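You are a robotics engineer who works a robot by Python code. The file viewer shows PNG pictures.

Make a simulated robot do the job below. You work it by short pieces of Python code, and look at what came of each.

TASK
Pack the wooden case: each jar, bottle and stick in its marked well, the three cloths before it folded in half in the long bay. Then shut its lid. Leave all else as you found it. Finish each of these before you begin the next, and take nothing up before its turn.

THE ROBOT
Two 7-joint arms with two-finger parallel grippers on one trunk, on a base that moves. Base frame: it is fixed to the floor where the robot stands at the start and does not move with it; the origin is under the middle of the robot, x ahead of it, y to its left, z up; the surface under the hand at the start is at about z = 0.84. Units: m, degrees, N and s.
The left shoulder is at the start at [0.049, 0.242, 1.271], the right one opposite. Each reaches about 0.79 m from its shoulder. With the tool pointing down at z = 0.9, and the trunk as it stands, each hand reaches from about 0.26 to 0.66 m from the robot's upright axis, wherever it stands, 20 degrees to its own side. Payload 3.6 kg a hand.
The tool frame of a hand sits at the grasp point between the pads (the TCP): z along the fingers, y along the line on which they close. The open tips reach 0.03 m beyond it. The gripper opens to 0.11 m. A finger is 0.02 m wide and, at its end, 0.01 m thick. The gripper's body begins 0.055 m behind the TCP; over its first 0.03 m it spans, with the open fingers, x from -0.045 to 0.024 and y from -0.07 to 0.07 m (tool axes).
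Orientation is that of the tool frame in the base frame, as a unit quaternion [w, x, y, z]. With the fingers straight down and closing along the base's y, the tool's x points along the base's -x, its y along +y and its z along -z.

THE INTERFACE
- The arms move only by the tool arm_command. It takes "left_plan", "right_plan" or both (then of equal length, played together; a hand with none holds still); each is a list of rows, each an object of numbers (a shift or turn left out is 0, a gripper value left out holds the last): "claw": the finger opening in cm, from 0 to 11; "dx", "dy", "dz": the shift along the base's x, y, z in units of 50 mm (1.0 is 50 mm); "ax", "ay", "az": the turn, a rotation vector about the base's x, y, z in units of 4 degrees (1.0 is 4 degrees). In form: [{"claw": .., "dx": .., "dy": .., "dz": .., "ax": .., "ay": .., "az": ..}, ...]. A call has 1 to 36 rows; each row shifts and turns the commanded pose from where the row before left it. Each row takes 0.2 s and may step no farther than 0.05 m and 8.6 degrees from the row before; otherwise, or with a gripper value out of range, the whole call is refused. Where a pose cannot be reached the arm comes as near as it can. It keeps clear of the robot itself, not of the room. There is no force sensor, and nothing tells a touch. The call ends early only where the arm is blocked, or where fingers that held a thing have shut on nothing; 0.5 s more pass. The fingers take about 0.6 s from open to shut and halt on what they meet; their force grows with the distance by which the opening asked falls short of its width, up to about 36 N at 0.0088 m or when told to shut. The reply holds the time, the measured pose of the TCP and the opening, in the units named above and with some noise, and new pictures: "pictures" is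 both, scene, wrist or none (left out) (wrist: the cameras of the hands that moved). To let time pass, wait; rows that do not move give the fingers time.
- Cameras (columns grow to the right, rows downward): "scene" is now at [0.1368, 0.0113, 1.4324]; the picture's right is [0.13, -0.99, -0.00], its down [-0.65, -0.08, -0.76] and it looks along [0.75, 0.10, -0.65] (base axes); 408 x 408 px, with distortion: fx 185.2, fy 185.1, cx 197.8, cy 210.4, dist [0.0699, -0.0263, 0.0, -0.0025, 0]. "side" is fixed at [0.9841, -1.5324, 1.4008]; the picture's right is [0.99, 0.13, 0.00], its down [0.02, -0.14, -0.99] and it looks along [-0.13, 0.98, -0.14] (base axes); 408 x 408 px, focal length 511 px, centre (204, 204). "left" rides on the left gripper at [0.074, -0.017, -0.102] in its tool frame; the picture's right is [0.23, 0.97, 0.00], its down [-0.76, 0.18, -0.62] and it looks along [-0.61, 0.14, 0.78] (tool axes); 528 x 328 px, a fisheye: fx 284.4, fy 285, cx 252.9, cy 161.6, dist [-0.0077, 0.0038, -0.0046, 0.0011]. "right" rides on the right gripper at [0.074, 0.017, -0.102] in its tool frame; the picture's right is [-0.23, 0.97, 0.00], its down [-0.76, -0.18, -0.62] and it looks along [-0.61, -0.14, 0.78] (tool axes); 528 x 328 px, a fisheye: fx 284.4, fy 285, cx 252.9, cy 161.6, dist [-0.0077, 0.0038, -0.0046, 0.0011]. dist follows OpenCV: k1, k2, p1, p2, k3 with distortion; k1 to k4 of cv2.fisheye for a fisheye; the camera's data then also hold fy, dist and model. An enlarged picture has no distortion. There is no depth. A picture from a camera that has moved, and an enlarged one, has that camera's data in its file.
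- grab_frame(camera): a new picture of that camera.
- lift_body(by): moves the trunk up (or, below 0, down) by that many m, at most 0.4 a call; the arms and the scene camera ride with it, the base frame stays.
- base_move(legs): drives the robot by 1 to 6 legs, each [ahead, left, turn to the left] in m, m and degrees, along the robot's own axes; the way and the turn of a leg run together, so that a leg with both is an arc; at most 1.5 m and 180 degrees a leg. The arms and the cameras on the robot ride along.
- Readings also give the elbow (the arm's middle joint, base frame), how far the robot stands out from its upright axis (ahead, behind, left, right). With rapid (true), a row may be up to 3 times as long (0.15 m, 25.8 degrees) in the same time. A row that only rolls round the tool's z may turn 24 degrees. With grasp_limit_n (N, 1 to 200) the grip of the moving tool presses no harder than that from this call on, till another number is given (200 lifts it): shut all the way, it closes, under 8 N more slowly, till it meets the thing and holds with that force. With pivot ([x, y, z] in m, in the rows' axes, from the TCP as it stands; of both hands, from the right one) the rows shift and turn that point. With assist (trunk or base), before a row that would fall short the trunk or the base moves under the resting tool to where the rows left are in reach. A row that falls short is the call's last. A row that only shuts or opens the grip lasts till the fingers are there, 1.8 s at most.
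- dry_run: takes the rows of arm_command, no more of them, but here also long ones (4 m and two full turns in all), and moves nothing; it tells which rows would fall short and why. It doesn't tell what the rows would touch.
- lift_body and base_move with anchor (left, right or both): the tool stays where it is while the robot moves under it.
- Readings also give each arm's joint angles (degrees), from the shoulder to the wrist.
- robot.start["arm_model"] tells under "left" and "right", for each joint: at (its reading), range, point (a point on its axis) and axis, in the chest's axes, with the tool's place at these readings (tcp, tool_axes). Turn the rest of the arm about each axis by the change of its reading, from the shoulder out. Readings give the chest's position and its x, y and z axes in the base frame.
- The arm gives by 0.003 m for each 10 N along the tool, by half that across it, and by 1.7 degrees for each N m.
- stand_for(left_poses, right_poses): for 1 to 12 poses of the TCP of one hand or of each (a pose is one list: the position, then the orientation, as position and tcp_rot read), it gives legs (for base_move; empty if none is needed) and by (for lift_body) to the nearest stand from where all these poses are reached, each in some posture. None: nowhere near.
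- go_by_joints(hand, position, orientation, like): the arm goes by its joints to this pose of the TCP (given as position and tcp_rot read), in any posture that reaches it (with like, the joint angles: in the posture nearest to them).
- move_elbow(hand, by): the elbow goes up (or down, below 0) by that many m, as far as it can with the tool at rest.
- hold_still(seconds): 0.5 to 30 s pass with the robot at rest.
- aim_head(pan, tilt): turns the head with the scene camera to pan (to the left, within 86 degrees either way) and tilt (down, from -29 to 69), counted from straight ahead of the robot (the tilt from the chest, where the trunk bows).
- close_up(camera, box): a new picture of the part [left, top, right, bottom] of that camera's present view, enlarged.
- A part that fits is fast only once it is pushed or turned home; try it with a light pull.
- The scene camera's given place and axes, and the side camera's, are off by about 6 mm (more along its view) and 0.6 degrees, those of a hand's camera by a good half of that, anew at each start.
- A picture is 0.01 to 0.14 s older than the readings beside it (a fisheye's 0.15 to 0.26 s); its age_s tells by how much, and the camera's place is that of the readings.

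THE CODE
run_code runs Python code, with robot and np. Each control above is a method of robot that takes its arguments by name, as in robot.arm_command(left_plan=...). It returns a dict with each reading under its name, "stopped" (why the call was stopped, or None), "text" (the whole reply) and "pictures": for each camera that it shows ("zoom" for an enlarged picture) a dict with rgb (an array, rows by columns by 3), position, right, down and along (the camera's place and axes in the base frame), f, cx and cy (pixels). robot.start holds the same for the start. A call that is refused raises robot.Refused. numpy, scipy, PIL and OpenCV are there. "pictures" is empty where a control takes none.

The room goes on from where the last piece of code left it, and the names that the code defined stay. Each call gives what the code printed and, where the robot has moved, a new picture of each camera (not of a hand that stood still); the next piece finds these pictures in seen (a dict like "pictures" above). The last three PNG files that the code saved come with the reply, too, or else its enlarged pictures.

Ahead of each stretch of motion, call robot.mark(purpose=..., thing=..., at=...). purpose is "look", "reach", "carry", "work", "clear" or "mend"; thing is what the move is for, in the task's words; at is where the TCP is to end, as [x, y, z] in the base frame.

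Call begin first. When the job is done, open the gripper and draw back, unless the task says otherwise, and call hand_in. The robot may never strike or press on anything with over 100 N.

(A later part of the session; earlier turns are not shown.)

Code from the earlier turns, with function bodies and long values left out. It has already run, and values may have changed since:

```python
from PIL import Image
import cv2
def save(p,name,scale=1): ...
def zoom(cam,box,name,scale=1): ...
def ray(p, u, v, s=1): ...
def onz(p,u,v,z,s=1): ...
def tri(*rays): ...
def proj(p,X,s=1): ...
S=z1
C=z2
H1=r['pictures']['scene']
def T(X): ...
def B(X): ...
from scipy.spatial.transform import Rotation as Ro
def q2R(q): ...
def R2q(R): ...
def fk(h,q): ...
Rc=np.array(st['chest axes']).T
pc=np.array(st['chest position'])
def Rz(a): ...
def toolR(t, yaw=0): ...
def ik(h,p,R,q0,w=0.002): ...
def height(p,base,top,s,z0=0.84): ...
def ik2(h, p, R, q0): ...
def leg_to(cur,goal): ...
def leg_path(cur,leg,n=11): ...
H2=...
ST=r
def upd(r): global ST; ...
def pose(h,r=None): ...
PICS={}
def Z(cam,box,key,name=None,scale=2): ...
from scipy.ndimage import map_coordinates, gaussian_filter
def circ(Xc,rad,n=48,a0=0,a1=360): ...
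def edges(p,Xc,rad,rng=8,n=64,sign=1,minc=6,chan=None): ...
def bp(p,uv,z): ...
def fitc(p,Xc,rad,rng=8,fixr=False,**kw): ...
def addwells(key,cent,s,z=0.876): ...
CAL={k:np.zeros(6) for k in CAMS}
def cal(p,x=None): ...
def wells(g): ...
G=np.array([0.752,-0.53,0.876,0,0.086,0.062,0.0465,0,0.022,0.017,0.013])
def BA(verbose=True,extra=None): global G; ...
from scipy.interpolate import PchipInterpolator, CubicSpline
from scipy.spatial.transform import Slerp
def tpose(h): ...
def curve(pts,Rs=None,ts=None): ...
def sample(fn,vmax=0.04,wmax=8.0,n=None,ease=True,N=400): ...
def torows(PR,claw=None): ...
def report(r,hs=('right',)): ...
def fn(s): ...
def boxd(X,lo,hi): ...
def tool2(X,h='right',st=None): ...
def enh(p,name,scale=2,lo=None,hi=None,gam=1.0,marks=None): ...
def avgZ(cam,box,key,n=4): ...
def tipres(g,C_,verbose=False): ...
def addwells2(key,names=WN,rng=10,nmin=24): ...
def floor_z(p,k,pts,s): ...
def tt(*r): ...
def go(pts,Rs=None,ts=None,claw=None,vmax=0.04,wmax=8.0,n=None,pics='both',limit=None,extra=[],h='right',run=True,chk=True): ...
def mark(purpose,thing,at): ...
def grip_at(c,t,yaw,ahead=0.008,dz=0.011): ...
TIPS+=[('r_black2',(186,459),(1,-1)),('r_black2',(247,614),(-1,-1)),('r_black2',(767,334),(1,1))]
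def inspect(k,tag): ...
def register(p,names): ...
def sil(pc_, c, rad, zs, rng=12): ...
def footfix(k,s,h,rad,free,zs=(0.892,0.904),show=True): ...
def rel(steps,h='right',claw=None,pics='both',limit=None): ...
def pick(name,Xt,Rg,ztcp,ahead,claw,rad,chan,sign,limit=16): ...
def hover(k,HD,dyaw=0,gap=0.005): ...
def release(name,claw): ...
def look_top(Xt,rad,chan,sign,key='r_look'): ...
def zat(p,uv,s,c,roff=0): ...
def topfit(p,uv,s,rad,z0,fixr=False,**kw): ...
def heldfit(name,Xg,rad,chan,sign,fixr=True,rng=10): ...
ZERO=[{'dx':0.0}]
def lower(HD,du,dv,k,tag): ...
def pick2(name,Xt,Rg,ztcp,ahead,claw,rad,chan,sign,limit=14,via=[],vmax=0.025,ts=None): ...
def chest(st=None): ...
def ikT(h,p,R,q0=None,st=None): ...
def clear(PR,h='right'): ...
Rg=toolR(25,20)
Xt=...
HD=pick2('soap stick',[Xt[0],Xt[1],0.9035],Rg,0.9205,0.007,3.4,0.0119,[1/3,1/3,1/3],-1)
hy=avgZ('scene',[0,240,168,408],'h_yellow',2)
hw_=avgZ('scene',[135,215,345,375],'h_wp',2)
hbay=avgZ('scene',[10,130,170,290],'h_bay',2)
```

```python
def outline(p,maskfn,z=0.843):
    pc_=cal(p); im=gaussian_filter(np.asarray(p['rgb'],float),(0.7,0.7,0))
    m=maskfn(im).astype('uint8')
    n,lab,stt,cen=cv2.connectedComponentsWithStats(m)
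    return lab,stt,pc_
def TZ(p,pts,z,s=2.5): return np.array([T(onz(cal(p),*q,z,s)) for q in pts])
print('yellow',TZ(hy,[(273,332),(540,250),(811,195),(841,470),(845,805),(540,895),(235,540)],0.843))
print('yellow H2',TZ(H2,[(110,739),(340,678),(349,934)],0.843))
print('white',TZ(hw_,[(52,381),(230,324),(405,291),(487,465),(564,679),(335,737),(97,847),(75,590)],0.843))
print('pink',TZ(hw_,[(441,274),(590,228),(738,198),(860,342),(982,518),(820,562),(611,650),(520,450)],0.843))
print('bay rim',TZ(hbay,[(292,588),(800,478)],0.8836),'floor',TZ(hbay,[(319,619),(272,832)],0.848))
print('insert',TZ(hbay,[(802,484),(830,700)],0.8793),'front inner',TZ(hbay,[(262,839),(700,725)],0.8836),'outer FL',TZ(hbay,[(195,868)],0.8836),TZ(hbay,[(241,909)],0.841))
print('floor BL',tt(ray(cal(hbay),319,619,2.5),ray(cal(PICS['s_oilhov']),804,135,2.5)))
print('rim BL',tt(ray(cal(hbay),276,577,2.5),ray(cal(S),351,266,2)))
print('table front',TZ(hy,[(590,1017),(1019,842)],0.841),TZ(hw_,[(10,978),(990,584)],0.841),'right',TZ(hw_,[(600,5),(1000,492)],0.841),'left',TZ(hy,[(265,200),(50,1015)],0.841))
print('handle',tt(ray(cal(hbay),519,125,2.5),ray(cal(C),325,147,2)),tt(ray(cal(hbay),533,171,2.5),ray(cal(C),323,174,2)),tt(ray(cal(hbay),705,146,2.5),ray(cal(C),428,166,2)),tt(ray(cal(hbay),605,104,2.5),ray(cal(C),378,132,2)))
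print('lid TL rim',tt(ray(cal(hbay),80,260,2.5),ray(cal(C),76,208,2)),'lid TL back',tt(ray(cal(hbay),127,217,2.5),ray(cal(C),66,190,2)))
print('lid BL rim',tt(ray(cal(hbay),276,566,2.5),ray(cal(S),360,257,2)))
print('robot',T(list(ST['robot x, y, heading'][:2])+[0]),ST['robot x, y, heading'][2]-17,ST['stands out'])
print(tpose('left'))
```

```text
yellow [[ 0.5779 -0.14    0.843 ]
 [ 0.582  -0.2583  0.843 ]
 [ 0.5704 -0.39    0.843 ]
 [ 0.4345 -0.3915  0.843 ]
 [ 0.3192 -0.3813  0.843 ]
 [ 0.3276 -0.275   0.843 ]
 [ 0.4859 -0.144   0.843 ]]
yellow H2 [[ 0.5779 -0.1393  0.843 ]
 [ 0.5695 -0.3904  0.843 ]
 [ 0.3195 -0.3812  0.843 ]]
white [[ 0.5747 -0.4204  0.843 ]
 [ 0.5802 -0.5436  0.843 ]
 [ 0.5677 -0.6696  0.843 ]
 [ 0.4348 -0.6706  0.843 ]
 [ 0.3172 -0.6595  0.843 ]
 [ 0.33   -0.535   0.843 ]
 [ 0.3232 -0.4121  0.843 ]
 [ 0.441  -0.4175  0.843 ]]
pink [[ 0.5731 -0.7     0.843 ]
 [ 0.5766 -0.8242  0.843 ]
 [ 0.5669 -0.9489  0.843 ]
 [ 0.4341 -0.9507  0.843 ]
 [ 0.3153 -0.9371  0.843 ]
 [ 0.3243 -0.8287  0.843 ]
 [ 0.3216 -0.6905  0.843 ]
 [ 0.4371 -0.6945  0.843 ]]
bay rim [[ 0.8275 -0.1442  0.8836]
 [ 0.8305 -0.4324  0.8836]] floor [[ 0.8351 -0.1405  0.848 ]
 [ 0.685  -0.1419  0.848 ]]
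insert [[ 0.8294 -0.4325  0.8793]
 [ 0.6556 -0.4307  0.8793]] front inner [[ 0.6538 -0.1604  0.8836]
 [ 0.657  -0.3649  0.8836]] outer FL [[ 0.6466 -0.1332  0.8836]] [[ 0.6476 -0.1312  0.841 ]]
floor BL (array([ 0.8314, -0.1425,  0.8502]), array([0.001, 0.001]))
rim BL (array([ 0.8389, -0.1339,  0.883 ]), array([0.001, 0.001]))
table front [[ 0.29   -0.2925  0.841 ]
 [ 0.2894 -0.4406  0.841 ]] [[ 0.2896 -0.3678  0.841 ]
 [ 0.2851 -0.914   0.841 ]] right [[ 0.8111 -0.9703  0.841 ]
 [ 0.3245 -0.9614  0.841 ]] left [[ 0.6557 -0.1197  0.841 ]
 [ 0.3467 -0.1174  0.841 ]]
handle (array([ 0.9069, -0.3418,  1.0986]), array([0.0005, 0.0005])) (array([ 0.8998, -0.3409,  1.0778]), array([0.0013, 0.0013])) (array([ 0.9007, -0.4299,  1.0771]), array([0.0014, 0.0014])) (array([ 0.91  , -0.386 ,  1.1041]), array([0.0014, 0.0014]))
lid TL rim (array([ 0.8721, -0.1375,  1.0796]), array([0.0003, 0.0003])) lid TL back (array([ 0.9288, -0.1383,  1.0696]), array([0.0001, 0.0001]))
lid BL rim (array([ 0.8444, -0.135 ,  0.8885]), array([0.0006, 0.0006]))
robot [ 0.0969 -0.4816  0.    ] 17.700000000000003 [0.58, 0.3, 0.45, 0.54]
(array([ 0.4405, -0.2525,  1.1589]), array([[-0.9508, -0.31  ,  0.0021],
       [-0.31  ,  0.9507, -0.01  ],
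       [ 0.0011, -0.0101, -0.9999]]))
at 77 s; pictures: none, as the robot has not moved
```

```python
def clothR(s,t=0,yaw=0,roll=0):
    # closing along u, camera toward s*v, fingers tilted forward by t; roll>0 leans the wrist to +v
    return Rz(yaw)@Ro.from_euler('y',-t,degrees=True).as_matrix()@Ro.from_euler('x',-roll,degrees=True).as_matrix()@toolR(0,90*s)
def ikS(h,stance,p,R,q0):
    Rs=Rz(stance[2]); ps=np.array([stance[0],stance[1],0])
    pr=Rs.T@(np.array(p)-ps); Rr=Rs.T@R
    q,e1,e2,mg=ik2(h,Rc.T@(pr-pc),Rc.T@Rr,q0)
    pts=fk(h,q)[2]; el=Rs@(Rc@pts[3]+pc)+ps
    return q,e1,e2,mg,el,np.linalg.norm(pts[5]-pts[1])
print(clothR(1,35)[:,2],clothR(1,0,0,10)[:,2])
def key(name,tip,t,stance,sR,hw=0.095):
    for h,s,sg in (('left',-1,1),('right',sR,-1)):
        R=clothR(s,t); p=np.array(tip)+[0,sg*hw,0]-0.03*R[:,2]
        q0=[90,35,-95,80,-120,75,-50 if (h=='left' or sR==1) else 130]
        q,e1,e2,mg,el,L=ikS(h,stance,p,R,q0)
        print('  %-8s %-5s'%(name,h),np.round(q),'err',round(e1,3),round(e2,1),'mg',round(mg),'el',np.round(el,2),'L',round(L,3))
for sR in (1,-1):
  for stance in [(0.10,-0.42,8)]:
    print(stance,sR)
    key('yellow',(0.449,-0.261,0.842),0,stance,sR); key('white',(0.446,-0.54,0.842),0,stance,sR)
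    key('whiteup',(0.47,-0.54,1.0),10,stance,sR)
    key('far',(0.82,-0.287,0.99),40,stance,sR); key('end',(0.707,-0.287,0.857),35,stance,sR)
  key('pink',(0.444,-0.819,0.842),0,(0.10,-0.64,0),sR)
print('base',[T(onz(cal(hw_),*q,z,2.5))[:2]-[0.0969,-0.4816] for z in (0.1,0.25) for q in [(437,848),(360,858),(290,900),(200,975),(165,1015)]])
print('legL',T(onz(cal(dict(H1,cam='scene')),436,886,0,2.5)),T(onz(cal(dict(H1,cam='scene')),447,873,0,2.5)),T(onz(cal(dict(H1,cam='scene')),420,872,0,2.5)),'legR',T(onz(cal(dict(H1,cam='scene')),592,651,0,2.5)),'blue leg',T(onz(cal(dict(H1,cam='scene')),385,895,0,2.5)))
```

```text
[ 0.5736  0.     -0.8192] [ 0.     -0.1736 -0.9848]
(0.1, -0.42, 8) 1
  yellow   left  [  79.   44. -112.  110. -134.   76.  -46.] err 0.0 0.0 mg 30 el [0.32 0.05 1.2 ] L 0.394
  yellow   right [  75.    8. -107.   95. -138.   87.  -15.] err 0.0 0.0 mg 26 el [ 0.47 -0.63  1.16] L 0.45
  white    left  [  76.   -3. -109.   87. -134.   85.  -27.] err 0.0 0.0 mg 20 el [ 0.41 -0.18  1.16] L 0.476
  white    right [  74.   60. -111.  123. -144.   77.  -31.] err 0.0 0.0 mg 20 el [ 0.38 -0.88  1.2 ] L 0.337
  whiteup  left  [  96.   -0. -101.  103. -130.   95.  -22.] err 0.0 0.0 mg 23 el [ 0.43 -0.16  1.27] L 0.42
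  whiteup  right [  95.   69. -104.  141. -140.   96.  -36.] err 0.0 0.0 mg 3 el [ 0.36 -0.91  1.26] L 0.256
  far      left  [  86.   12.  -97.   46. -128.   51.  -64.] err 0.0 0.0 mg 35 el [ 0.41 -0.09  1.22] L 0.575
  far      right [  88.    1. -104.   45. -141.   65.  -38.] err 0.0 0.0 mg 23 el [ 0.49 -0.59  1.23] L 0.576
  end      left  [  73.   25. -100.   71. -151.   52.  -40.] err 0.0 0.0 mg 13 el [ 0.37 -0.03  1.16] L 0.521
  end      right [  76.    7. -106.   66. -160.   71.  -19.] err 0.0 0.0 mg 4 el [ 0.47 -0.62  1.16] L 0.535
  pink     left  [  75.   -4. -108.   84. -134.   86.  -21.] err 0.0 0.0 mg 19 el [ 0.44 -0.45  1.16] L 0.486
  pink     right [  77.   59. -112.  117. -138.   74.  -44.] err 0.0 0.0 mg 26 el [ 0.32 -1.13  1.21] L 0.363
(0.1, -0.42, 8) -1
  yellow   left  [  79.   44. -112.  110. -134.   76.  -46.] err 0.0 0.0 mg 30 el [0.32 0.05 1.2 ] L 0.394
  yellow   right [  75.    8. -107.   95. -138.   87.  165.] err 0.0 0.0 mg 7 el [ 0.47 -0.63  1.16] L 0.45
  white    left  [  76.   -3. -109.   87. -134.   85.  -27.] err 0.0 0.0 mg 20 el [ 0.41 -0.18  1.16] L 0.476
  white    right [  74.   60. -111.  123. -144.   77.  149.] err 0.0 0.0 mg 20 el [ 0.38 -0.88  1.2 ] L 0.337
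  whiteup  left  [  96.   -0. -101.  103. -130.   95.  -22.] err 0.0 0.0 mg 23 el [ 0.43 -0.16  1.27] L 0.42
  whiteup  right [  95.   69. -104.  141. -140.   96.  144.] err 0.0 0.0 mg 3 el [ 0.36 -0.91  1.26] L 0.256
  far      left  [  86.   12.  -97.   46. -128.   51.  -64.] err 0.0 0.0 mg 35 el [ 0.41 -0.09  1.22] L 0.575
  far      right [  88.    1. -104.   45. -141.   65.  142.] err 0.0 0.0 mg 23 el [ 0.49 -0.59  1.23] L 0.576
  end      left  [  73.   25. -100.   71. -151.   52.  -40.] err 0.0 0.0 mg 13 el [ 0.37 -0.03  1.16] L 0.521
  end      right [  76.    7. -106.   66. -160.   71.  161.] err 0.0 0.0 mg 4 el [ 0.47 -0.62  1.16] L 0.535
  pink     left  [  75.   -4. -108.   84. -134.   86.  -21.] err 0.0 0.0 mg 19 el [ 0.44 -0.45  1.16] L 0.486
  pink     right [  77.   59. -112.  117. -138.   74.  136.] err 0.0 0.0 mg 26 el [ 0.32 -1.13  1.21] L 0.363
base [array([ 0.2202, -0.183 ]), array([ 0.2383, -0.0987]), array([ 0.2283, -0.0148]), array([0.2005, 0.0909]), array([0.1826, 0.1312]), array([ 0.2113, -0.1633]), array([ 0.2273, -0.0887]), array([ 0.2184, -0.0144]), array([0.1939, 0.0791]), array([0.1781, 0.1148])]
legL [ 0.3354 -0.1505  0.    ] [ 0.331  -0.1842  0.    ] [ 0.3842 -0.1464  0.    ] legR [ 0.3404 -0.9172  0.    ] blue leg [ 0.4195 -0.0667  0.    ]
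at 77 s; pictures: none, as the robot has not moved
```

```python
def sample2(fns,vmax=0.04,wmax=8.0,ease=True,N=300,n=None):
    ss=np.linspace(0,1,N); c=np.zeros(N-1)
    for fn in fns:
        PR=[fn(s) for s in ss]
        c=np.maximum(c,[max(np.linalg.norm(p1-p0)/vmax,np.degrees(Ro.from_matrix(R1@R0.T).magnitude())/wmax,1e-9) for (p0,R0),(p1,R1) in zip(PR[:-1],PR[1:])])
    c=np.r_[0,np.cumsum(c)]; L=c[-1]
    if n is None: n=max(1,int(np.ceil(L+(1.6 if ease and L>0.6 else 0))))
    w=np.ones(n)
    if ease and n>=3:
        w[0]=0.5; w[-1]=0.35
        if n>=5: w[-2]=0.75; w[1]=0.85
    t=np.r_[0,np.cumsum(w)]/w.sum()*L
    S_=[float(np.interp(x,c,ss)) for x in t]
    return [[fn(s) for s in S_] for fn in fns]
def mkcurve(h,pts,Rs,ts=None,start=None):
    p0,R0=start or tpose(h)
    pts=[p0]+[np.array(p,float) for p in pts]
    if ts is None:
        d=np.linalg.norm(np.diff(pts,axis=0),axis=1)+1e-4; ts=np.r_[0,np.cumsum(d)]/d.sum()
    if Rs is None: Rs=[R0]*(len(pts)-1)
    elif isinstance(Rs,np.ndarray) and Rs.ndim==2:
        sl=Slerp([0,1],Ro.from_matrix([R0,Rs])); Rs=[sl(min(1,t)).as_matrix() for t in ts[1:]]
    return curve(pts,[R0]+list(Rs),ts)
def go2(fl,fr,claw=(None,None),vmax=0.04,wmax=8.0,extra=[],run=True,pics='both',limit=None,n=None,ease=True):
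    PL,PRr=sample2([fl,fr],vmax,wmax,n=n,ease=ease)
    rl=torows(PL,claw[0])+extra; rr=torows(PRr,claw[1])+extra
    print('rows',len(rl),'clear',clear(PL,'left'),clear(PRr,'right'))
    t=robot.dry_run(left_plan=rl,right_plan=rr)['text']
    if t.count('every row is in reach')<1 or 'short' in t: print(t); return None
    if not run: print(t); return PL,PRr
    kw={'grasp_limit_n':limit} if limit else {}
    r=robot.arm_command(left_plan=rl,right_plan=rr,pictures=pics,**kw); report(r,('left','right')); return r
def stance(st=None):
    st=st or ST; x=st['robot x, y, heading']; p=T([x[0],x[1],0]); return np.array([p[0],p[1],x[2]-17])
def carryover(p,R,s_to,s_from):
    # pose (given for stance s_to) as it has to be now at stance s_from
    A=Rz(s_from[2]-s_to[2]); return A@(np.array(p)-[s_to[0],s_to[1],0])+[s_from[0],s_from[1],0],A@R
SP=np.array([0.10,-0.62,0.0]); CY=-1.8; HW=0.10
def grips(c,z):
    d=Rz(CY)@np.array([0,HW,0]); c=np.array([c[0],c[1],z]); return c+d,c-d
CP=(0.4442,-0.8191); gl,gr=grips(CP,0.925)
pl,Rl=carryover(gl,clothR(-1,0,CY),SP,stance()); pr_,Rr=carryover(gr,clothR(-1,0,CY),SP,stance()); print(pl,pr_)
p0,R0=tpose('right')
fl=mkcurve('left',[pl+[0,0.06,0.07],pl],Rl,ts=[0,0.6,1])
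sl=Slerp([0,1],Ro.from_matrix([R0,Rr]))
fr=mkcurve('right',[p0+[-0.012,-0.003,0.028],[0.62,-0.63,0.985],pr_],[R0,sl(0.4).as_matrix(),Rr],ts=[0,0.12,0.5,1])
out=go2(fl,fr,run=False)
```

```text
[ 0.458  -0.4704  0.925 ] [ 0.5128 -0.6628  0.925 ]
rows 15 clear [0.239 0.229 0.322] [0.033 0.065 0.112]
every row is in reach
at 77 s; pictures: scene, side
```

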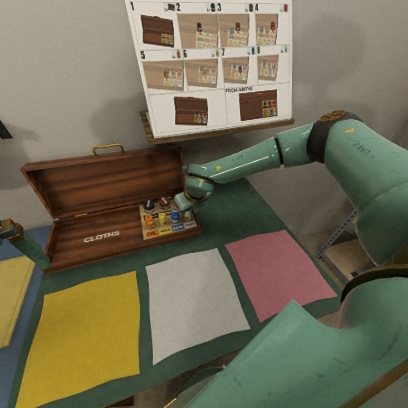

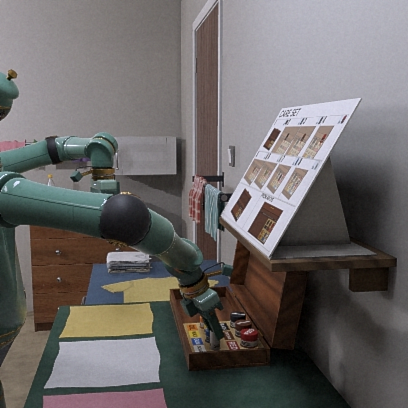

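```python
release('soap stick',3.0)
p0,R0=tpose('right'); sl=Slerp([0,1],Ro.from_matrix([R0,Rr]))
fr=mkcurve('right',[p0+[-0.012,-0.003,0.03],[0.62,-0.63,0.987],pr_],[R0,sl(0.4).as_matrix(),Rr],ts=[0,0.12,0.5,1])
mark('reach','pink cloth',[gr[0],gr[1],0.872])
r=go2(fl,fr,claw=(lambda s:5.0 if s>0.3 else None,lambda s:5.0 if s>0.3 else None))
if r and not r['stopped']:
    g=B([SP[0],SP[1],0]); leg=leg_to(ST['robot x, y, heading'],[g[0],g[1],SP[2]+17]); print(leg)
    r=robot.base_move(legs=[leg]); report(r,('left','right')); print(stance())
```

```text
stopped: None t 77.8
right [ 0.7005 -0.6006  0.9389] tilt 24.8 ydir [ 0.307 -0.952  0.001] w 0.0299 [90.6, 51.0, -113.8, 97.0, -136.1, 57.3, 46.3] elbow [ 0.4919 -0.8468  1.2431]
chest [ 0.1267 -0.4728  1.2717]
rows 15 clear [0.239 0.229 0.322] [0.032 0.066 0.112]
stopped: None t 81.5
left [ 0.4583 -0.4704  0.9251] tilt 0.11 ydir [-0.961 -0.276  0.001] w 0.0504 [73.6, -4.6, -97.1, 86.3, -141.9, 100.9, -29.5] elbow [ 0.361  -0.2013  1.157 ]
code14:41: RuntimeWarning: invalid value encountered in arccos
  print(h,p,'tilt',round(np.degrees(np.arccos(-z[2])),2),'ydir',np.round(R[:,1],3),'w',r[h+'_width'],r[h+'_joint angles'],'elbow',T(r[h+'_elbow']))
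right [ 0.5131 -0.6638  0.9254] tilt nan ydir [-0.962 -0.272  0.   ] w 0.0499 [80.3, 67.4, -106.0, 123.8, -135.6, 82.2, 129.5] elbow [ 0.4342 -0.9191  1.2268]
chest [ 0.1264 -0.4727  1.2729]
[-0.018338538225681756, -0.1377873019994079, -17.700000000000003]
stopped: None t 83.7
left [ 0.446  -0.7157  0.9251] tilt 0.11 ydir [-1.     0.031  0.001] w 0.0504 [73.6, -4.6, -97.1, 86.3, -141.9, 100.9, -29.5] elbow [ 0.4365 -0.4293  1.1569]
right [ 0.4398 -0.9162  0.9255] tilt 0.11 ydir [-0.999  0.033 -0.001] w 0.0499 [80.3, 67.4, -106.0, 123.8, -135.7, 82.2, 129.5] elbow [ 0.2874 -1.1358  1.227 ]
chest [ 0.1296 -0.6165  1.2727]
[ 0.1002 -0.6172  0.    ]
at 84 s; pictures: scene, right, left, side
```

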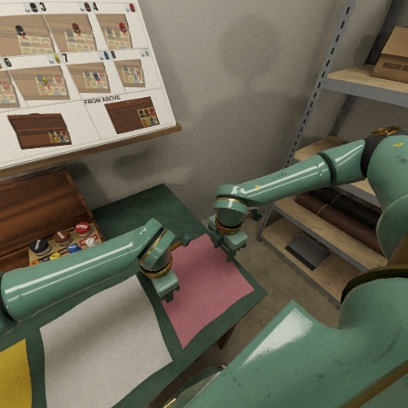

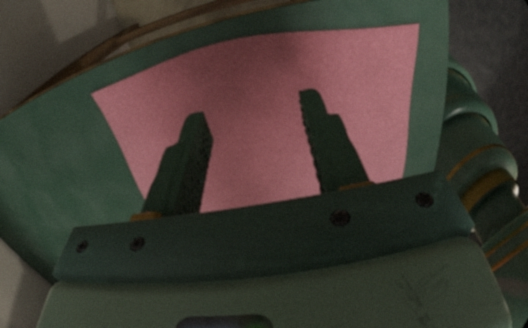

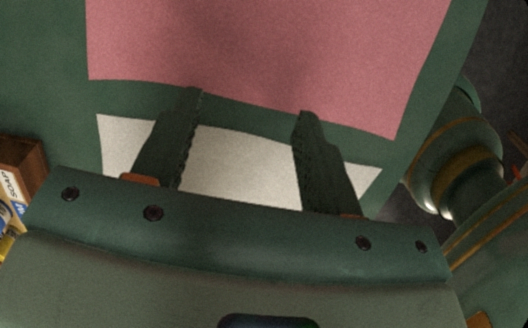

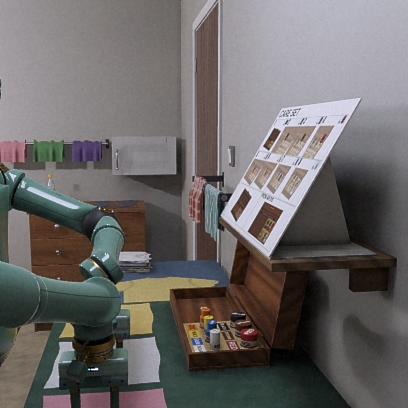

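```python
def report(r,hs=('right',)):
    upd(r); print('stopped:',r['stopped'],'t',r['time'])
    for h in hs:
        p,R=tpose(h); z=R[:,2]
        print(h,p,'tilt',round(np.degrees(np.arccos(min(1,-z[2]))),2),'ydir',np.round(R[:,1],3),'w',r[h+'_width'],r[h+'_joint angles'])
    print('chest',T(r['chest position']))
def montage(ps,name,cols=2,size=528,gam=0.8):
    ims=[]
    for p in ps:
        im=np.asarray(p['rgb'],float); lo,hi=np.percentile(im,[0.5,99.5]); im=(np.clip((im-lo)/(hi-lo),0,1)**gam*255).astype('uint8')
        ims.append(np.array(Image.fromarray(im).resize((size,size),Image.BICUBIC)))
    while len(ims)%cols: ims.append(ims[0]*0)
    Image.fromarray(np.vstack([np.hstack(ims[i:i+cols]) for i in range(0,len(ims),cols)])).save(name)
def box(c,s=44,W=528,H=328):
    x=min(max(c[0],s),W-s); y=min(max(c[1],s),H-s); return [x-s,y-s,x+s,y+s]
ps=[avgZ('left',box((88,79)),'lc1',2),avgZ('left',box((396,140)),'lc2',2),avgZ('right',box((92,94)),'rc1',2),avgZ('right',box((419,24)),'rc2',2)]
montage(ps,'a.png')
ps2=[avgZ('left',box((195,110)),'l_tipA',2),avgZ('left',box((305,130)),'l_tipB',2)]
montage(ps2,'b.png',gam=0.6)
```

```text
at 84 s; pictures: a.png, b.png
```

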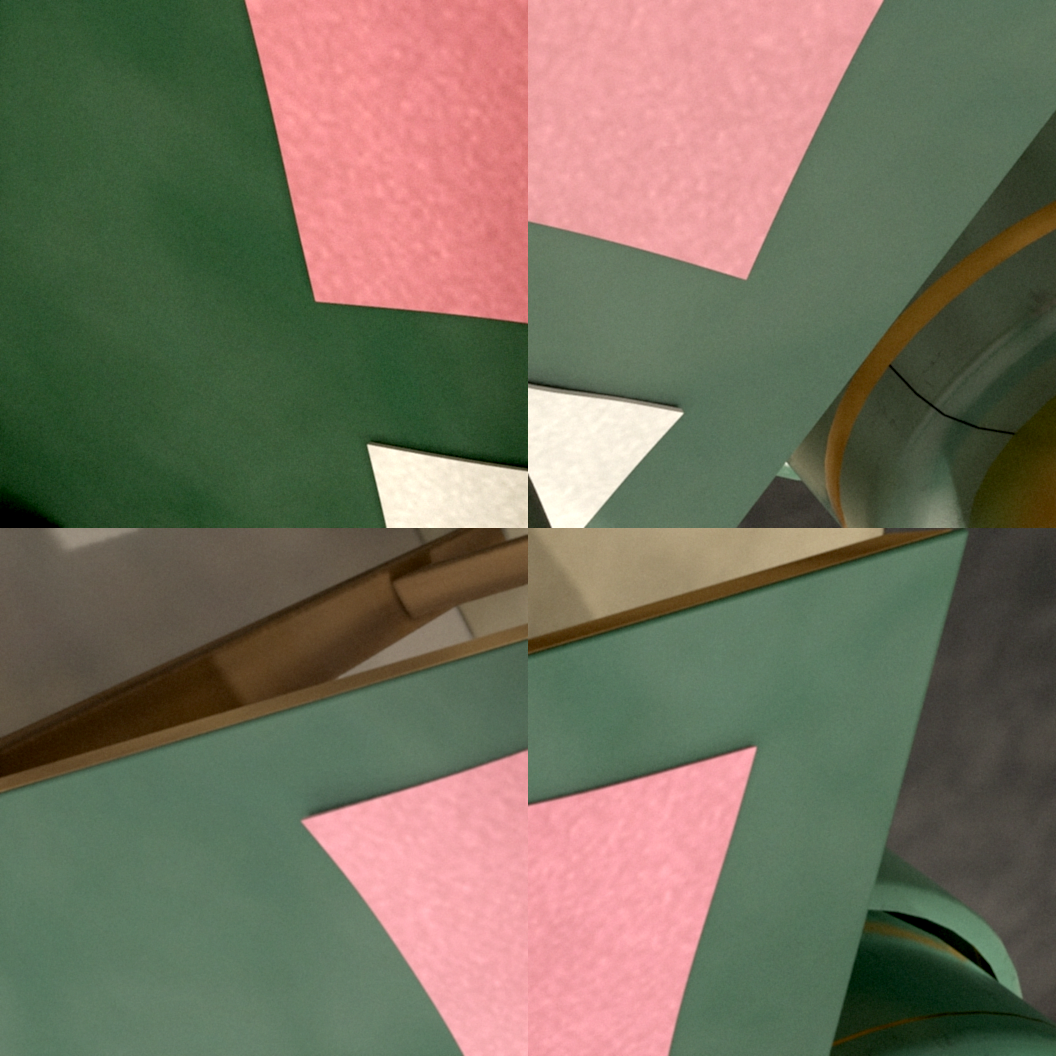

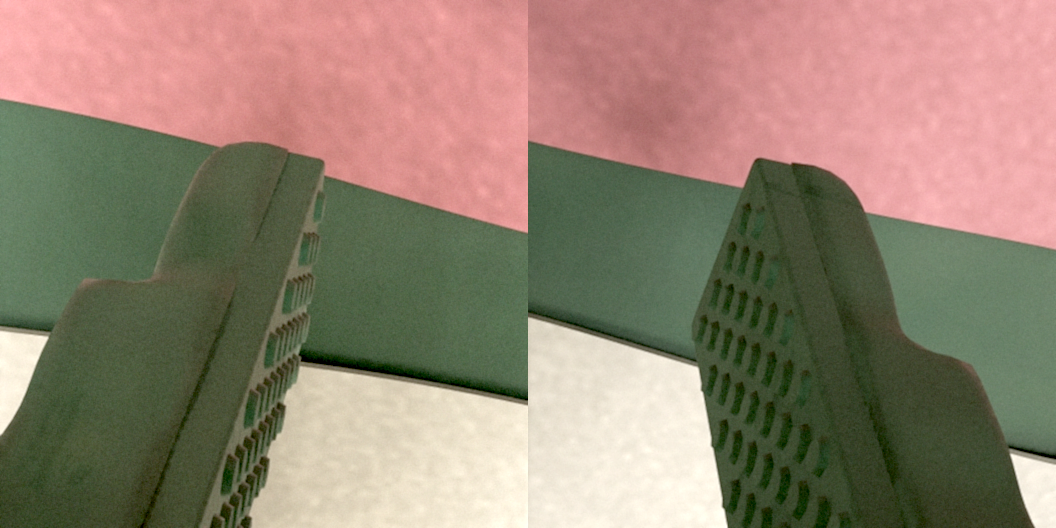

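```python
CAL0={k:v.copy() for k,v in CAL.items()}; G0=G.copy()
TIPS+=[('l_tipA',(650.5,320.5),(1,-1)),('l_tipB',(456.5,314.5),(1,1)),('l_tipB',(328.5,650.5),(-1,1))]
BA(extra=tipres); tipres(G,CAL,True)
CALn={k:v.copy() for k,v in CAL.items()}
CAL.update({k:CAL0[k] for k in ('scene','side','right')}); G=G0.copy()
for z in (0.838,0.843,0.848):
    l1=T(onz(cal(PICS['lc1']),316,301,z)); l2=T(onz(cal(PICS['lc2']),747-528,279,z))
    r1=T(onz(cal(PICS['rc1']),301,821-528,z)); r2=T(onz(cal(PICS['rc2']),757-528,747-528,z))
    w1=T(onz(cal(PICS['lc1']),367,445,z)); w2=T(onz(cal(PICS['lc2']),684-528,413,z))
    print(z,'L',l1[:2],l2[:2],round(np.linalg.norm(l1-l2),4),(l1+l2)[:2]/2,'R',r1[:2],r2[:2],round(np.linalg.norm(r1-r2),4),(r1+r2)[:2]/2,'W',round(np.linalg.norm(w1-w2),4),(w1+w2)[:2]/2)
```

```text
G [ 0.7509 -0.5323  0.8801 -0.007   0.0858  0.0613  0.0458 -0.0006  0.0218
  0.0169  0.0129] sd [0.0008 0.0007 0.0009 0.0019 0.0002]
right [-0.0545  0.6293  0.9513] [-0.2295 -0.1858 -0.4932]
left [0.3061 1.3393 4.1206] [0.109  0.3509 0.1293]
scene [-2.2714  4.5115 24.3991] [-0.5833  0.1782  0.3284]
side [-4.6052  2.5093  9.1018] [-0.1621  0.1605 -0.1129]
  h_wells1 [-0.2  0.1 -0.1] [-0.01 -0.01 -0.01]
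  h_wells2 [ 0.2 -0.   0.1] [-0.01  0.01  0.02]
  l_wells1 [0.4 0.6 0.4] [-0.02  0.04  0.  ]
  r_wells1 [-1.2 -0.1 -0. ] [ 0.08 -0.22 -0.19]
  r_wells2 [-0.3  0.4  0. ] [-0.13  0.11 -0.01]
  s_wells [-0.  0.  0.] [-0.  0. -0.]
rms 0.3783825757749414
r_tipL1 [0.1395 0.0058 0.0703]
r_tipL1 [-0.5754  0.1218 -0.3158]
r_tipR1 [-0.3631  0.0553 -0.1829]
r_items1 [ 1.2838 -0.1749  0.5256]
r_items1 [0.5143 0.2311 0.4526]
r_black2 [0.1444 0.0191 0.077 ]
r_black2 [-0.759   0.2159 -0.4045]
r_black2 [-0.3062 -0.1357 -0.136 ]
l_tipA [0.1721 0.0009 0.0806]
l_tipB [0.4158 0.0007 0.1954]
l_tipB [-0.476  -0.1314 -0.2515]
0.838 L [ 0.5684 -0.696 ] [ 0.3125 -0.6875] 0.256 [ 0.4404 -0.6917] R [ 0.5702 -0.9431] [ 0.3141 -0.935 ] 0.2562 [ 0.4421 -0.9391] W 0.2567 [ 0.436  -0.6604]
0.843 L [ 0.5654 -0.6984] [ 0.3164 -0.6901] 0.2492 [ 0.4409 -0.6943] R [ 0.5662 -0.9443] [ 0.317  -0.9364] 0.2494 [ 0.4416 -0.9404] W 0.2499 [ 0.4366 -0.6638]
0.848 L [ 0.5625 -0.7009] [ 0.3203 -0.6928] 0.2423 [ 0.4414 -0.6968] R [ 0.5623 -0.9455] [ 0.3198 -0.9379] 0.2426 [ 0.441  -0.9417] W 0.243 [ 0.4373 -0.6672]
at 84 s; pictures: none, as the robot has not moved
```

```python
gl=np.array([0.4402,-0.7190,0.8695]); gr=np.array([0.4424,-0.9153,0.8695])
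mark('reach','pink cloth',gr)
Rc0=clothR(-1,0,CY)
def descend(gl,gr):
    fl=mkcurve('left',[gl+[0,0,0.012],gl],[Rc0,Rc0],ts=[0,0.55,1]); fr=mkcurve('right',[gr+[0,0,0.012],gr],[Rc0,Rc0],ts=[0,0.55,1])
    PL=[fl(s) for s in (0,0.2,0.42,0.62,0.8,0.92,1)]; PRr=[fr(s) for s in (0,0.2,0.42,0.62,0.8,0.92,1)]
    r=robot.arm_command(left_plan=torows(PL),right_plan=torows(PRr),pictures='both'); report(r,('left','right')); return r
r=descend(gl,gr)
def handviews(name='a.png'):
    ps=[avgZ('left',[150,20,370,240],'lv',1),avgZ('right',[150,20,370,240],'rv',1)]
    montage(ps,name,gam=0.7)
handviews()
```

```text
stopped: None t 85.0
left [ 0.4398 -0.7195  0.873 ] tilt 0.23 ydir [-1.     0.031  0.002] w 0.0504 [67.9, -6.4, -100.3, 80.1, -144.0, 95.2, -29.0]
right [ 0.4425 -0.9156  0.8716] tilt 0.36 ydir [-0.999  0.033 -0.005] w 0.0499 [72.7, 63.1, -106.5, 116.7, -138.8, 75.0, 132.6]
chest [ 0.1288 -0.6168  1.273 ]
at 85 s; pictures: scene, right, left, side, a.png
```

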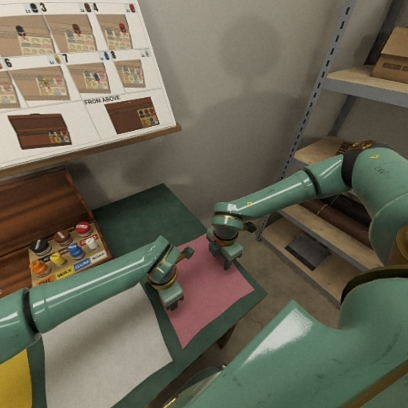

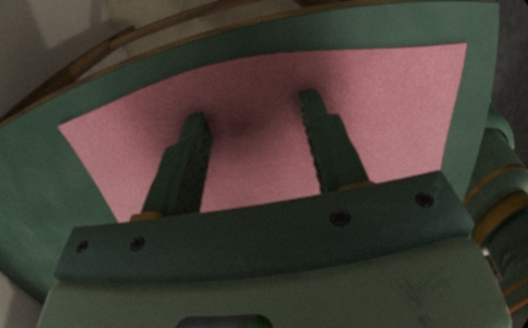

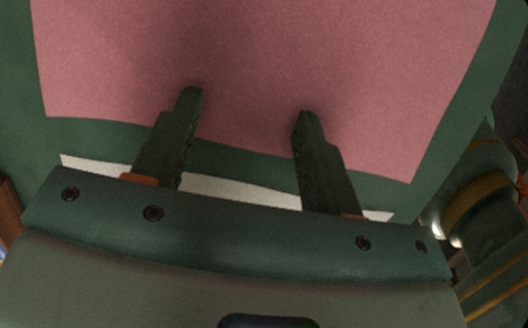

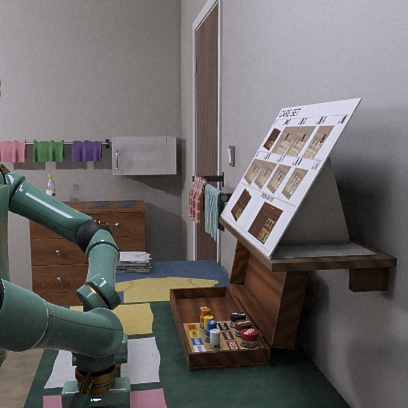

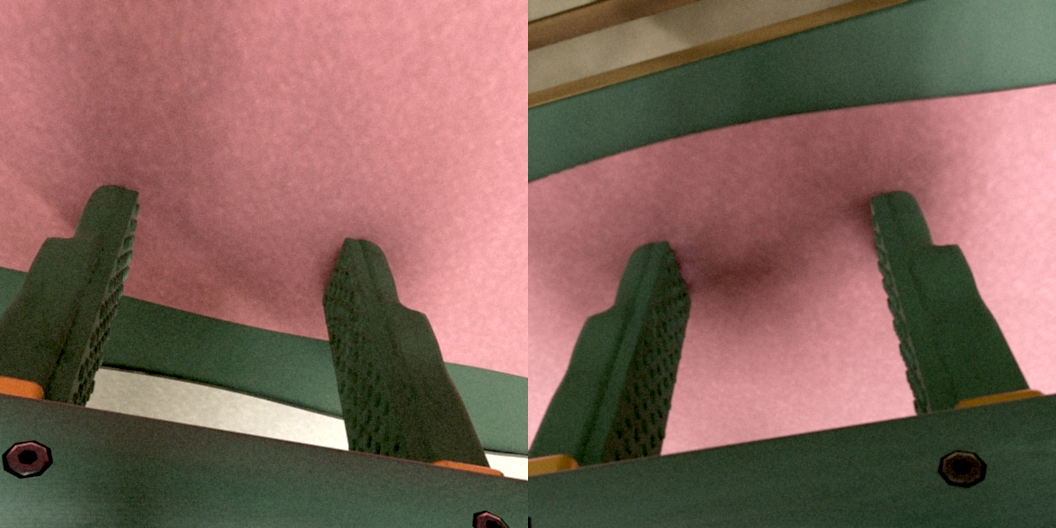

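```python
mark('work','pink cloth',tpose('right')[0])
def pinch(dzl=0,dzr=0,w0=5.0):
    cl=list(np.linspace(w0,0,8)[1:])
    rl=[{'claw':float(c)} for c in cl]; rr=[{'claw':float(c)} for c in cl]
    rl[0]['dz']=dzl/0.05; rr[0]['dz']=dzr/0.05
    r=robot.arm_command(left_plan=rl+[{'claw':0.0}],right_plan=rr+[{'claw':0.0}],grasp_limit_n=30,pictures='both'); report(r,('left','right')); return r
r=pinch(0.001,0)
handviews()
hz=avgZ('scene',[130,215,280,365],'hz',1); enh(hz,'b.png',2.5,gam=0.8)
```

```text
stopped: None t 88.1
left [ 0.4401 -0.7196  0.8731] tilt 0.36 ydir [-0.999  0.036 -0.002] w 0.0023 [67.9, -6.1, -100.3, 80.6, -144.2, 94.7, -28.8]
right [ 0.4427 -0.9151  0.8715] tilt 0.23 ydir [-1.     0.031 -0.002] w 0.0023 [72.7, 63.0, -106.4, 116.7, -138.7, 75.2, 132.5]
chest [ 0.1292 -0.6169  1.2727]
at 88 s; pictures: scene, right, left, side, a.png, b.png
```

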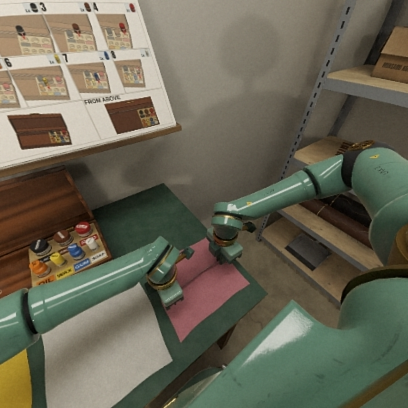

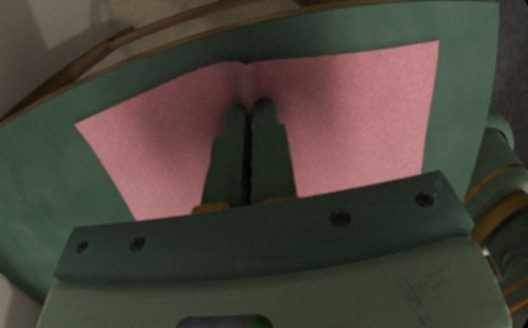

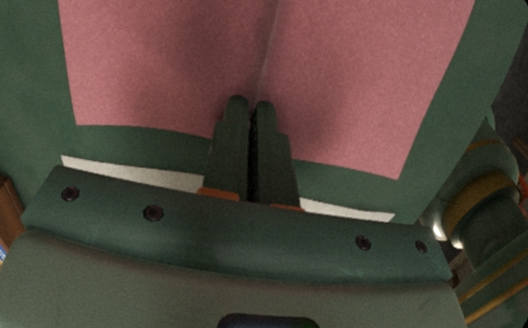

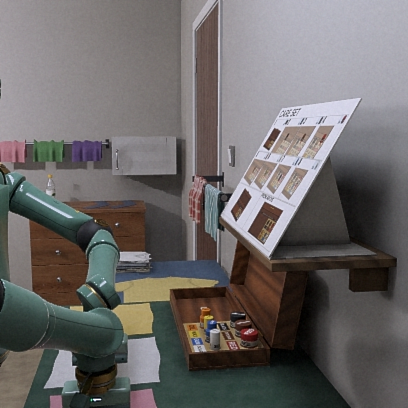

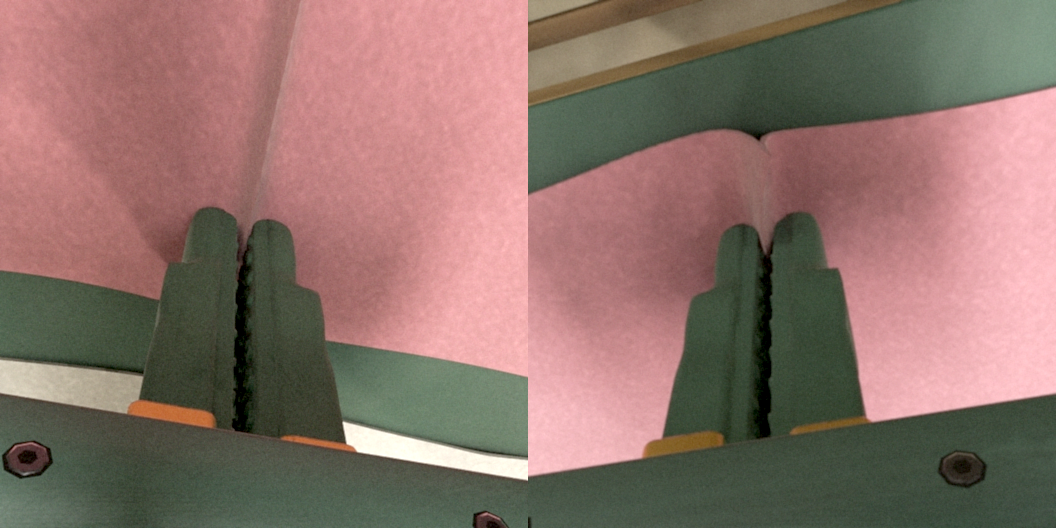

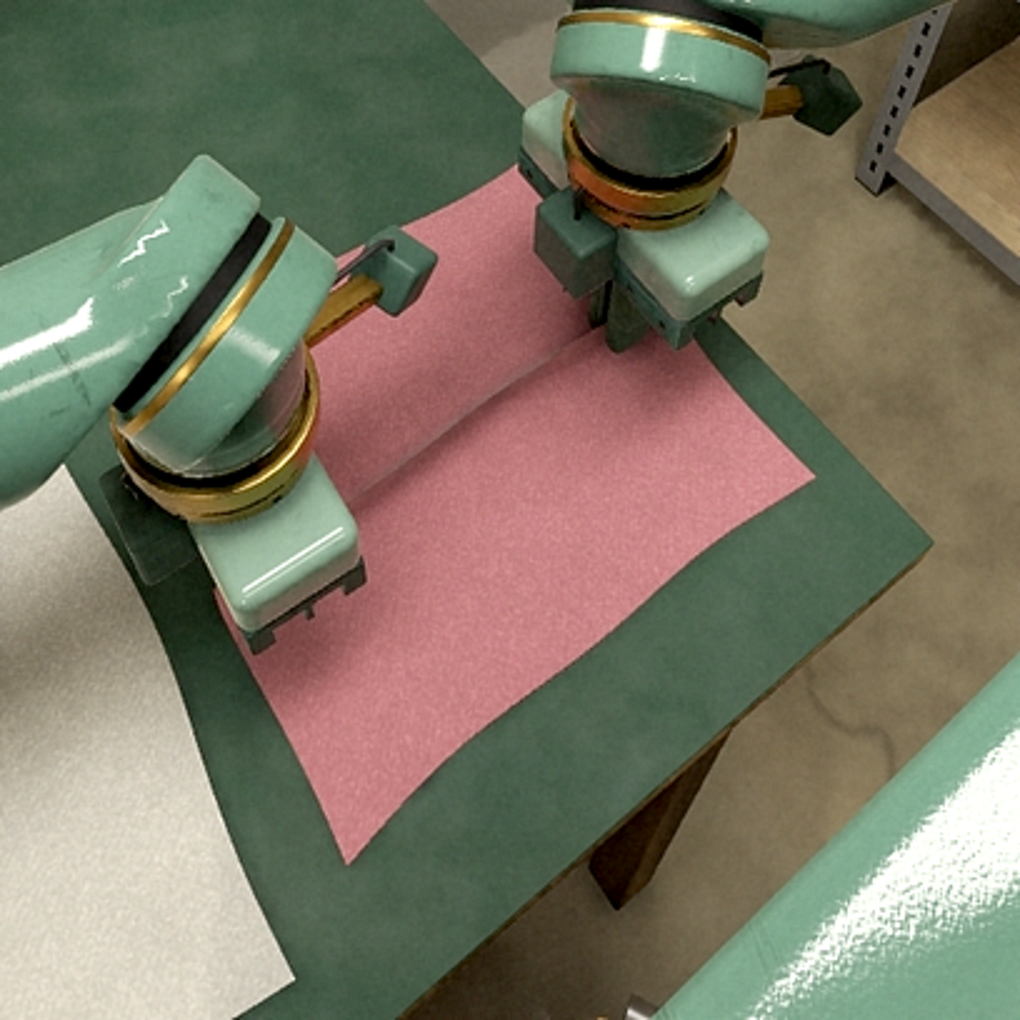

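```python
def cloth_pose(c,t,yaw,hw):
    # c: mid point of the fingertips; returns TCP poses of left, right
    R=clothR(-1,t,yaw); d=Rz(yaw)@np.array([0,hw,0]); p=np.array(c,float)-0.03*R[:,2]
    return (p+d,R),(p-d,R)
def cloth_now():
    (pl,Rl),(pr,Rr)=tpose('left'),tpose('right')
    tl=pl+0.03*Rl[:,2]; tr=pr+0.03*Rr[:,2]; d=tl-tr
    yaw=np.degrees(np.arctan2(-d[0],d[1])); z=Rz(-yaw)@(Rl[:,2]+Rr[:,2])
    return (tl+tr)/2,np.degrees(np.arctan2(z[0],-z[2])),yaw,np.linalg.norm(d[:2])/2
def cloth_go(keys,ts=None,hw=None,**kw):
    # keys: rows of (u,v,z,tilt,yaw) of the fingertips' mid point
    c,t,y,h0=cloth_now(); hw=h0 if hw is None else hw
    K=np.array([list(c)+[t,y]]+[list(k) for k in keys],float)
    if ts is None:
        d=np.linalg.norm(np.diff(K[:,:3],axis=0),axis=1)+1e-4; ts=np.r_[0,np.cumsum(d)]/d.sum()
    f=PchipInterpolator(ts,K,axis=0); fns=[]
    for i,h in enumerate(('left','right')):
        p0,R0=tpose(h); pn,Rn=cloth_pose(c,t,y,h0)[i]; ep=p0-pn; er=Ro.from_matrix(R0@Rn.T).as_rotvec()
        def fn(s,i=i,ep=ep,er=er):
            k=f(s); p,R=cloth_pose(k[:3],k[3],k[4],h0+(hw-h0)*s)[i]
            return p+ep*(1-s),Ro.from_rotvec(er*(1-s)).as_matrix()@R
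        fns.append(fn)
    return go2(fns[0],fns[1],**kw)
c,t,y,h0=cloth_now(); print(c,t,y,h0)
mark('carry','pink cloth',[0.69,-0.387,0.88])
r=cloth_go([(c[0],c[1],0.93,0,y),(c[0]+0.035,c[1]+0.005,1.0,8,y)],vmax=0.03,extra=ZERO)
handviews()
hz=avgZ('scene',[110,170,280,340],'hz',1); enh(hz,'b.png',2.5,gam=0.8)
sz=avgZ('side',[10,248,170,408],'sz',1); enh(sz,'c.png',2.5,gam=0.8)
```

```text
[ 0.4415 -0.8175  0.8423] 0.11634048298940326 0.7536466194641191 0.09771119969665838
rows 9 clear [0.232 0.234 0.336] [0.268 0.232 0.333]
stopped: None t 90.1
left [ 0.4712 -0.7145  1.0278] tilt 7.82 ydir [-0.991 -0.016 -0.136] w 0.0023 [87.0, -3.8, -92.6, 93.6, -140.5, 109.0, -26.2]
right [ 0.4735 -0.9106  1.0286] tilt 7.7 ydir [-0.991 -0.013 -0.134] w 0.0023 [92.7, 70.5, -99.3, 129.7, -131.9, 92.6, 122.5]
chest [ 0.1295 -0.617   1.2725]
at 92 s; pictures: scene, right, left, side, a.png, b.png, c.png
```

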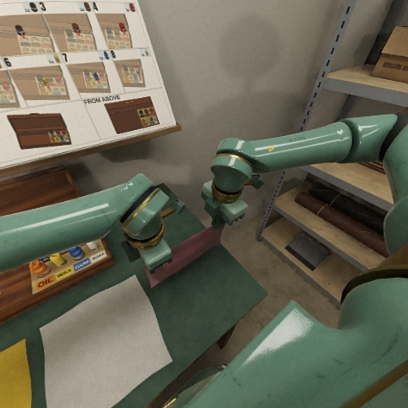

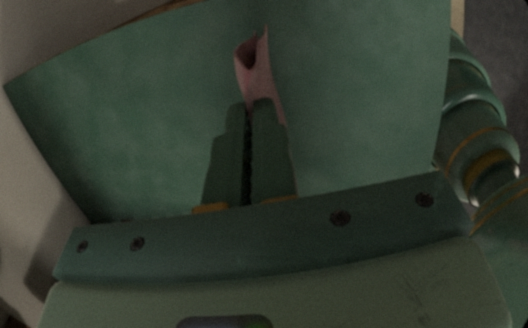

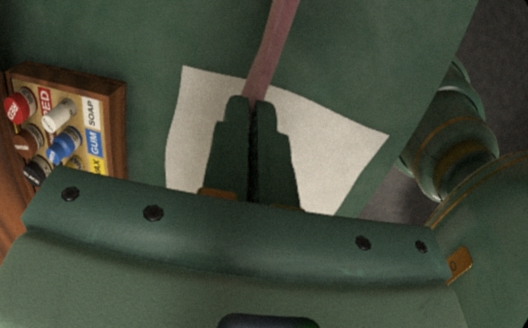

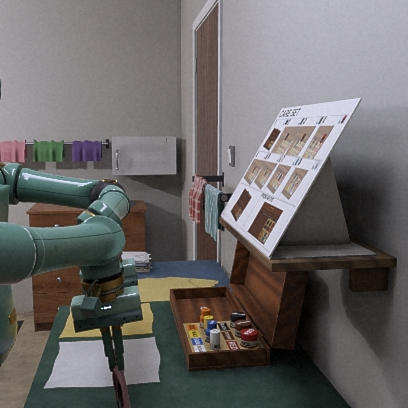

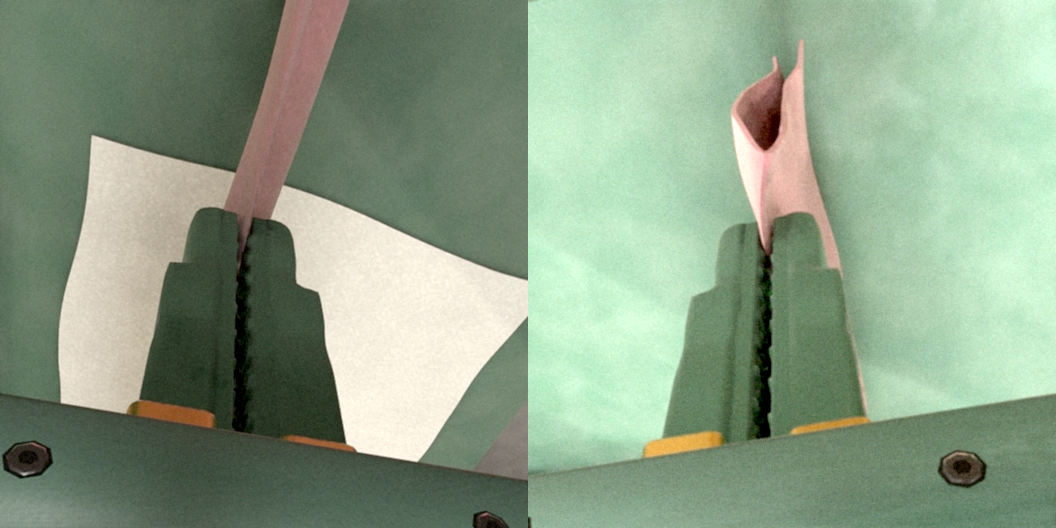

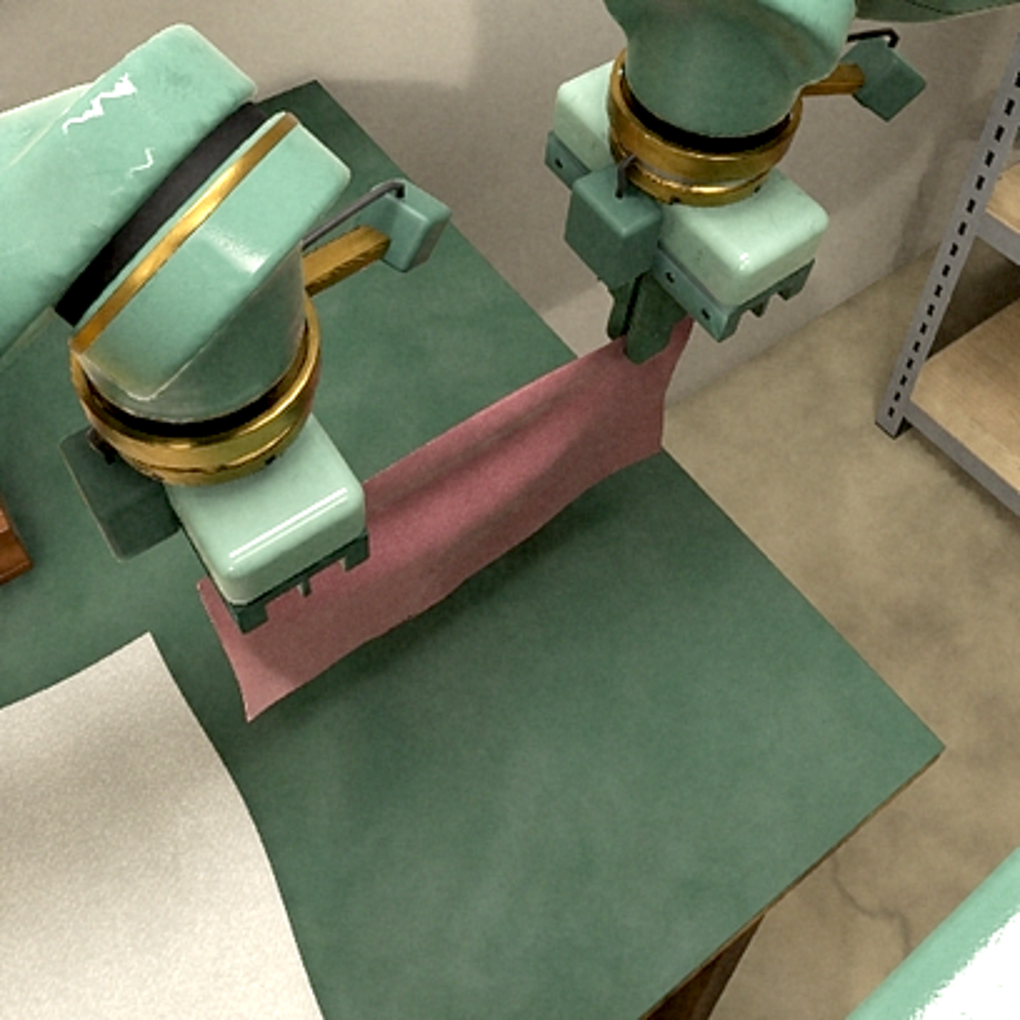

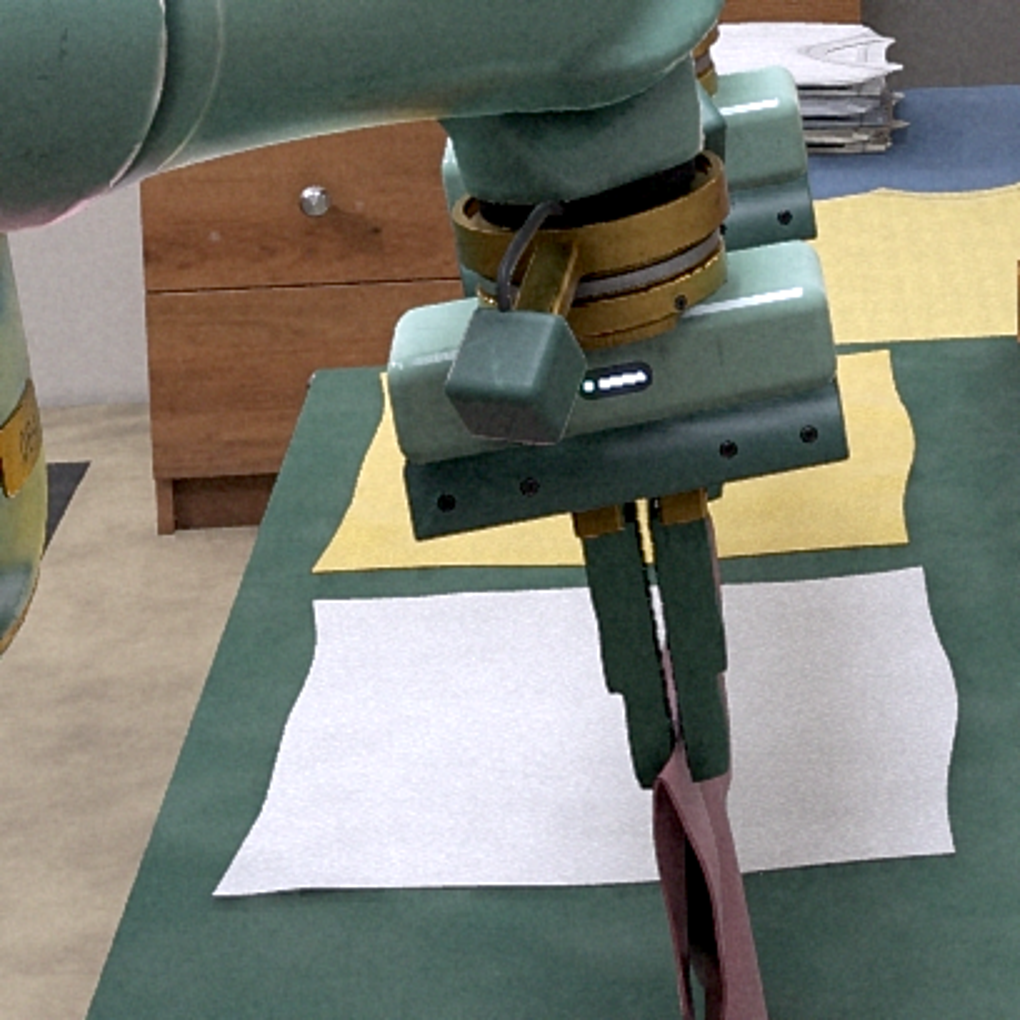

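```python
SB=np.array([0.10,-0.42,8.0]); g=B([SB[0],SB[1],0]); leg=leg_to(ST['robot x, y, heading'],[g[0],g[1],SB[2]+17]); print(leg)
P=T(leg_path(ST['robot x, y, heading'],leg)); print(np.linalg.norm(P[:,:2]-[0.331,-0.184],axis=1).min(),P[:,0].max())
r=robot.base_move(legs=[leg]); report(r,('left','right')); print(stance())
r=robot.aim_head(pan=4,tilt=47); upd(r)
H3=r['pictures']['scene']; H3['cam']='scene'; save(H3,'a.png',2.5)
```

```text
[0.01352998501854013, 0.19686965803718492, 8.0]
0.3302377931834646 0.1035604636098367
stopped: None t 94.0
left [ 0.4813 -0.4705  1.0275] tilt 7.91 ydir [-0.978 -0.154 -0.137] w 0.0023 [87.1, -4.0, -92.8, 93.6, -140.5, 109.1, -26.0]
right [ 0.511  -0.6641  1.0276] tilt 7.87 ydir [-0.979 -0.151 -0.137] w 0.0023 [92.7, 70.4, -99.5, 129.9, -132.4, 92.8, 122.7]
chest [ 0.1299 -0.4216  1.2724]
[ 0.1021 -0.425   7.7   ]
at 96 s; pictures: scene, right, left, side, a.png
```

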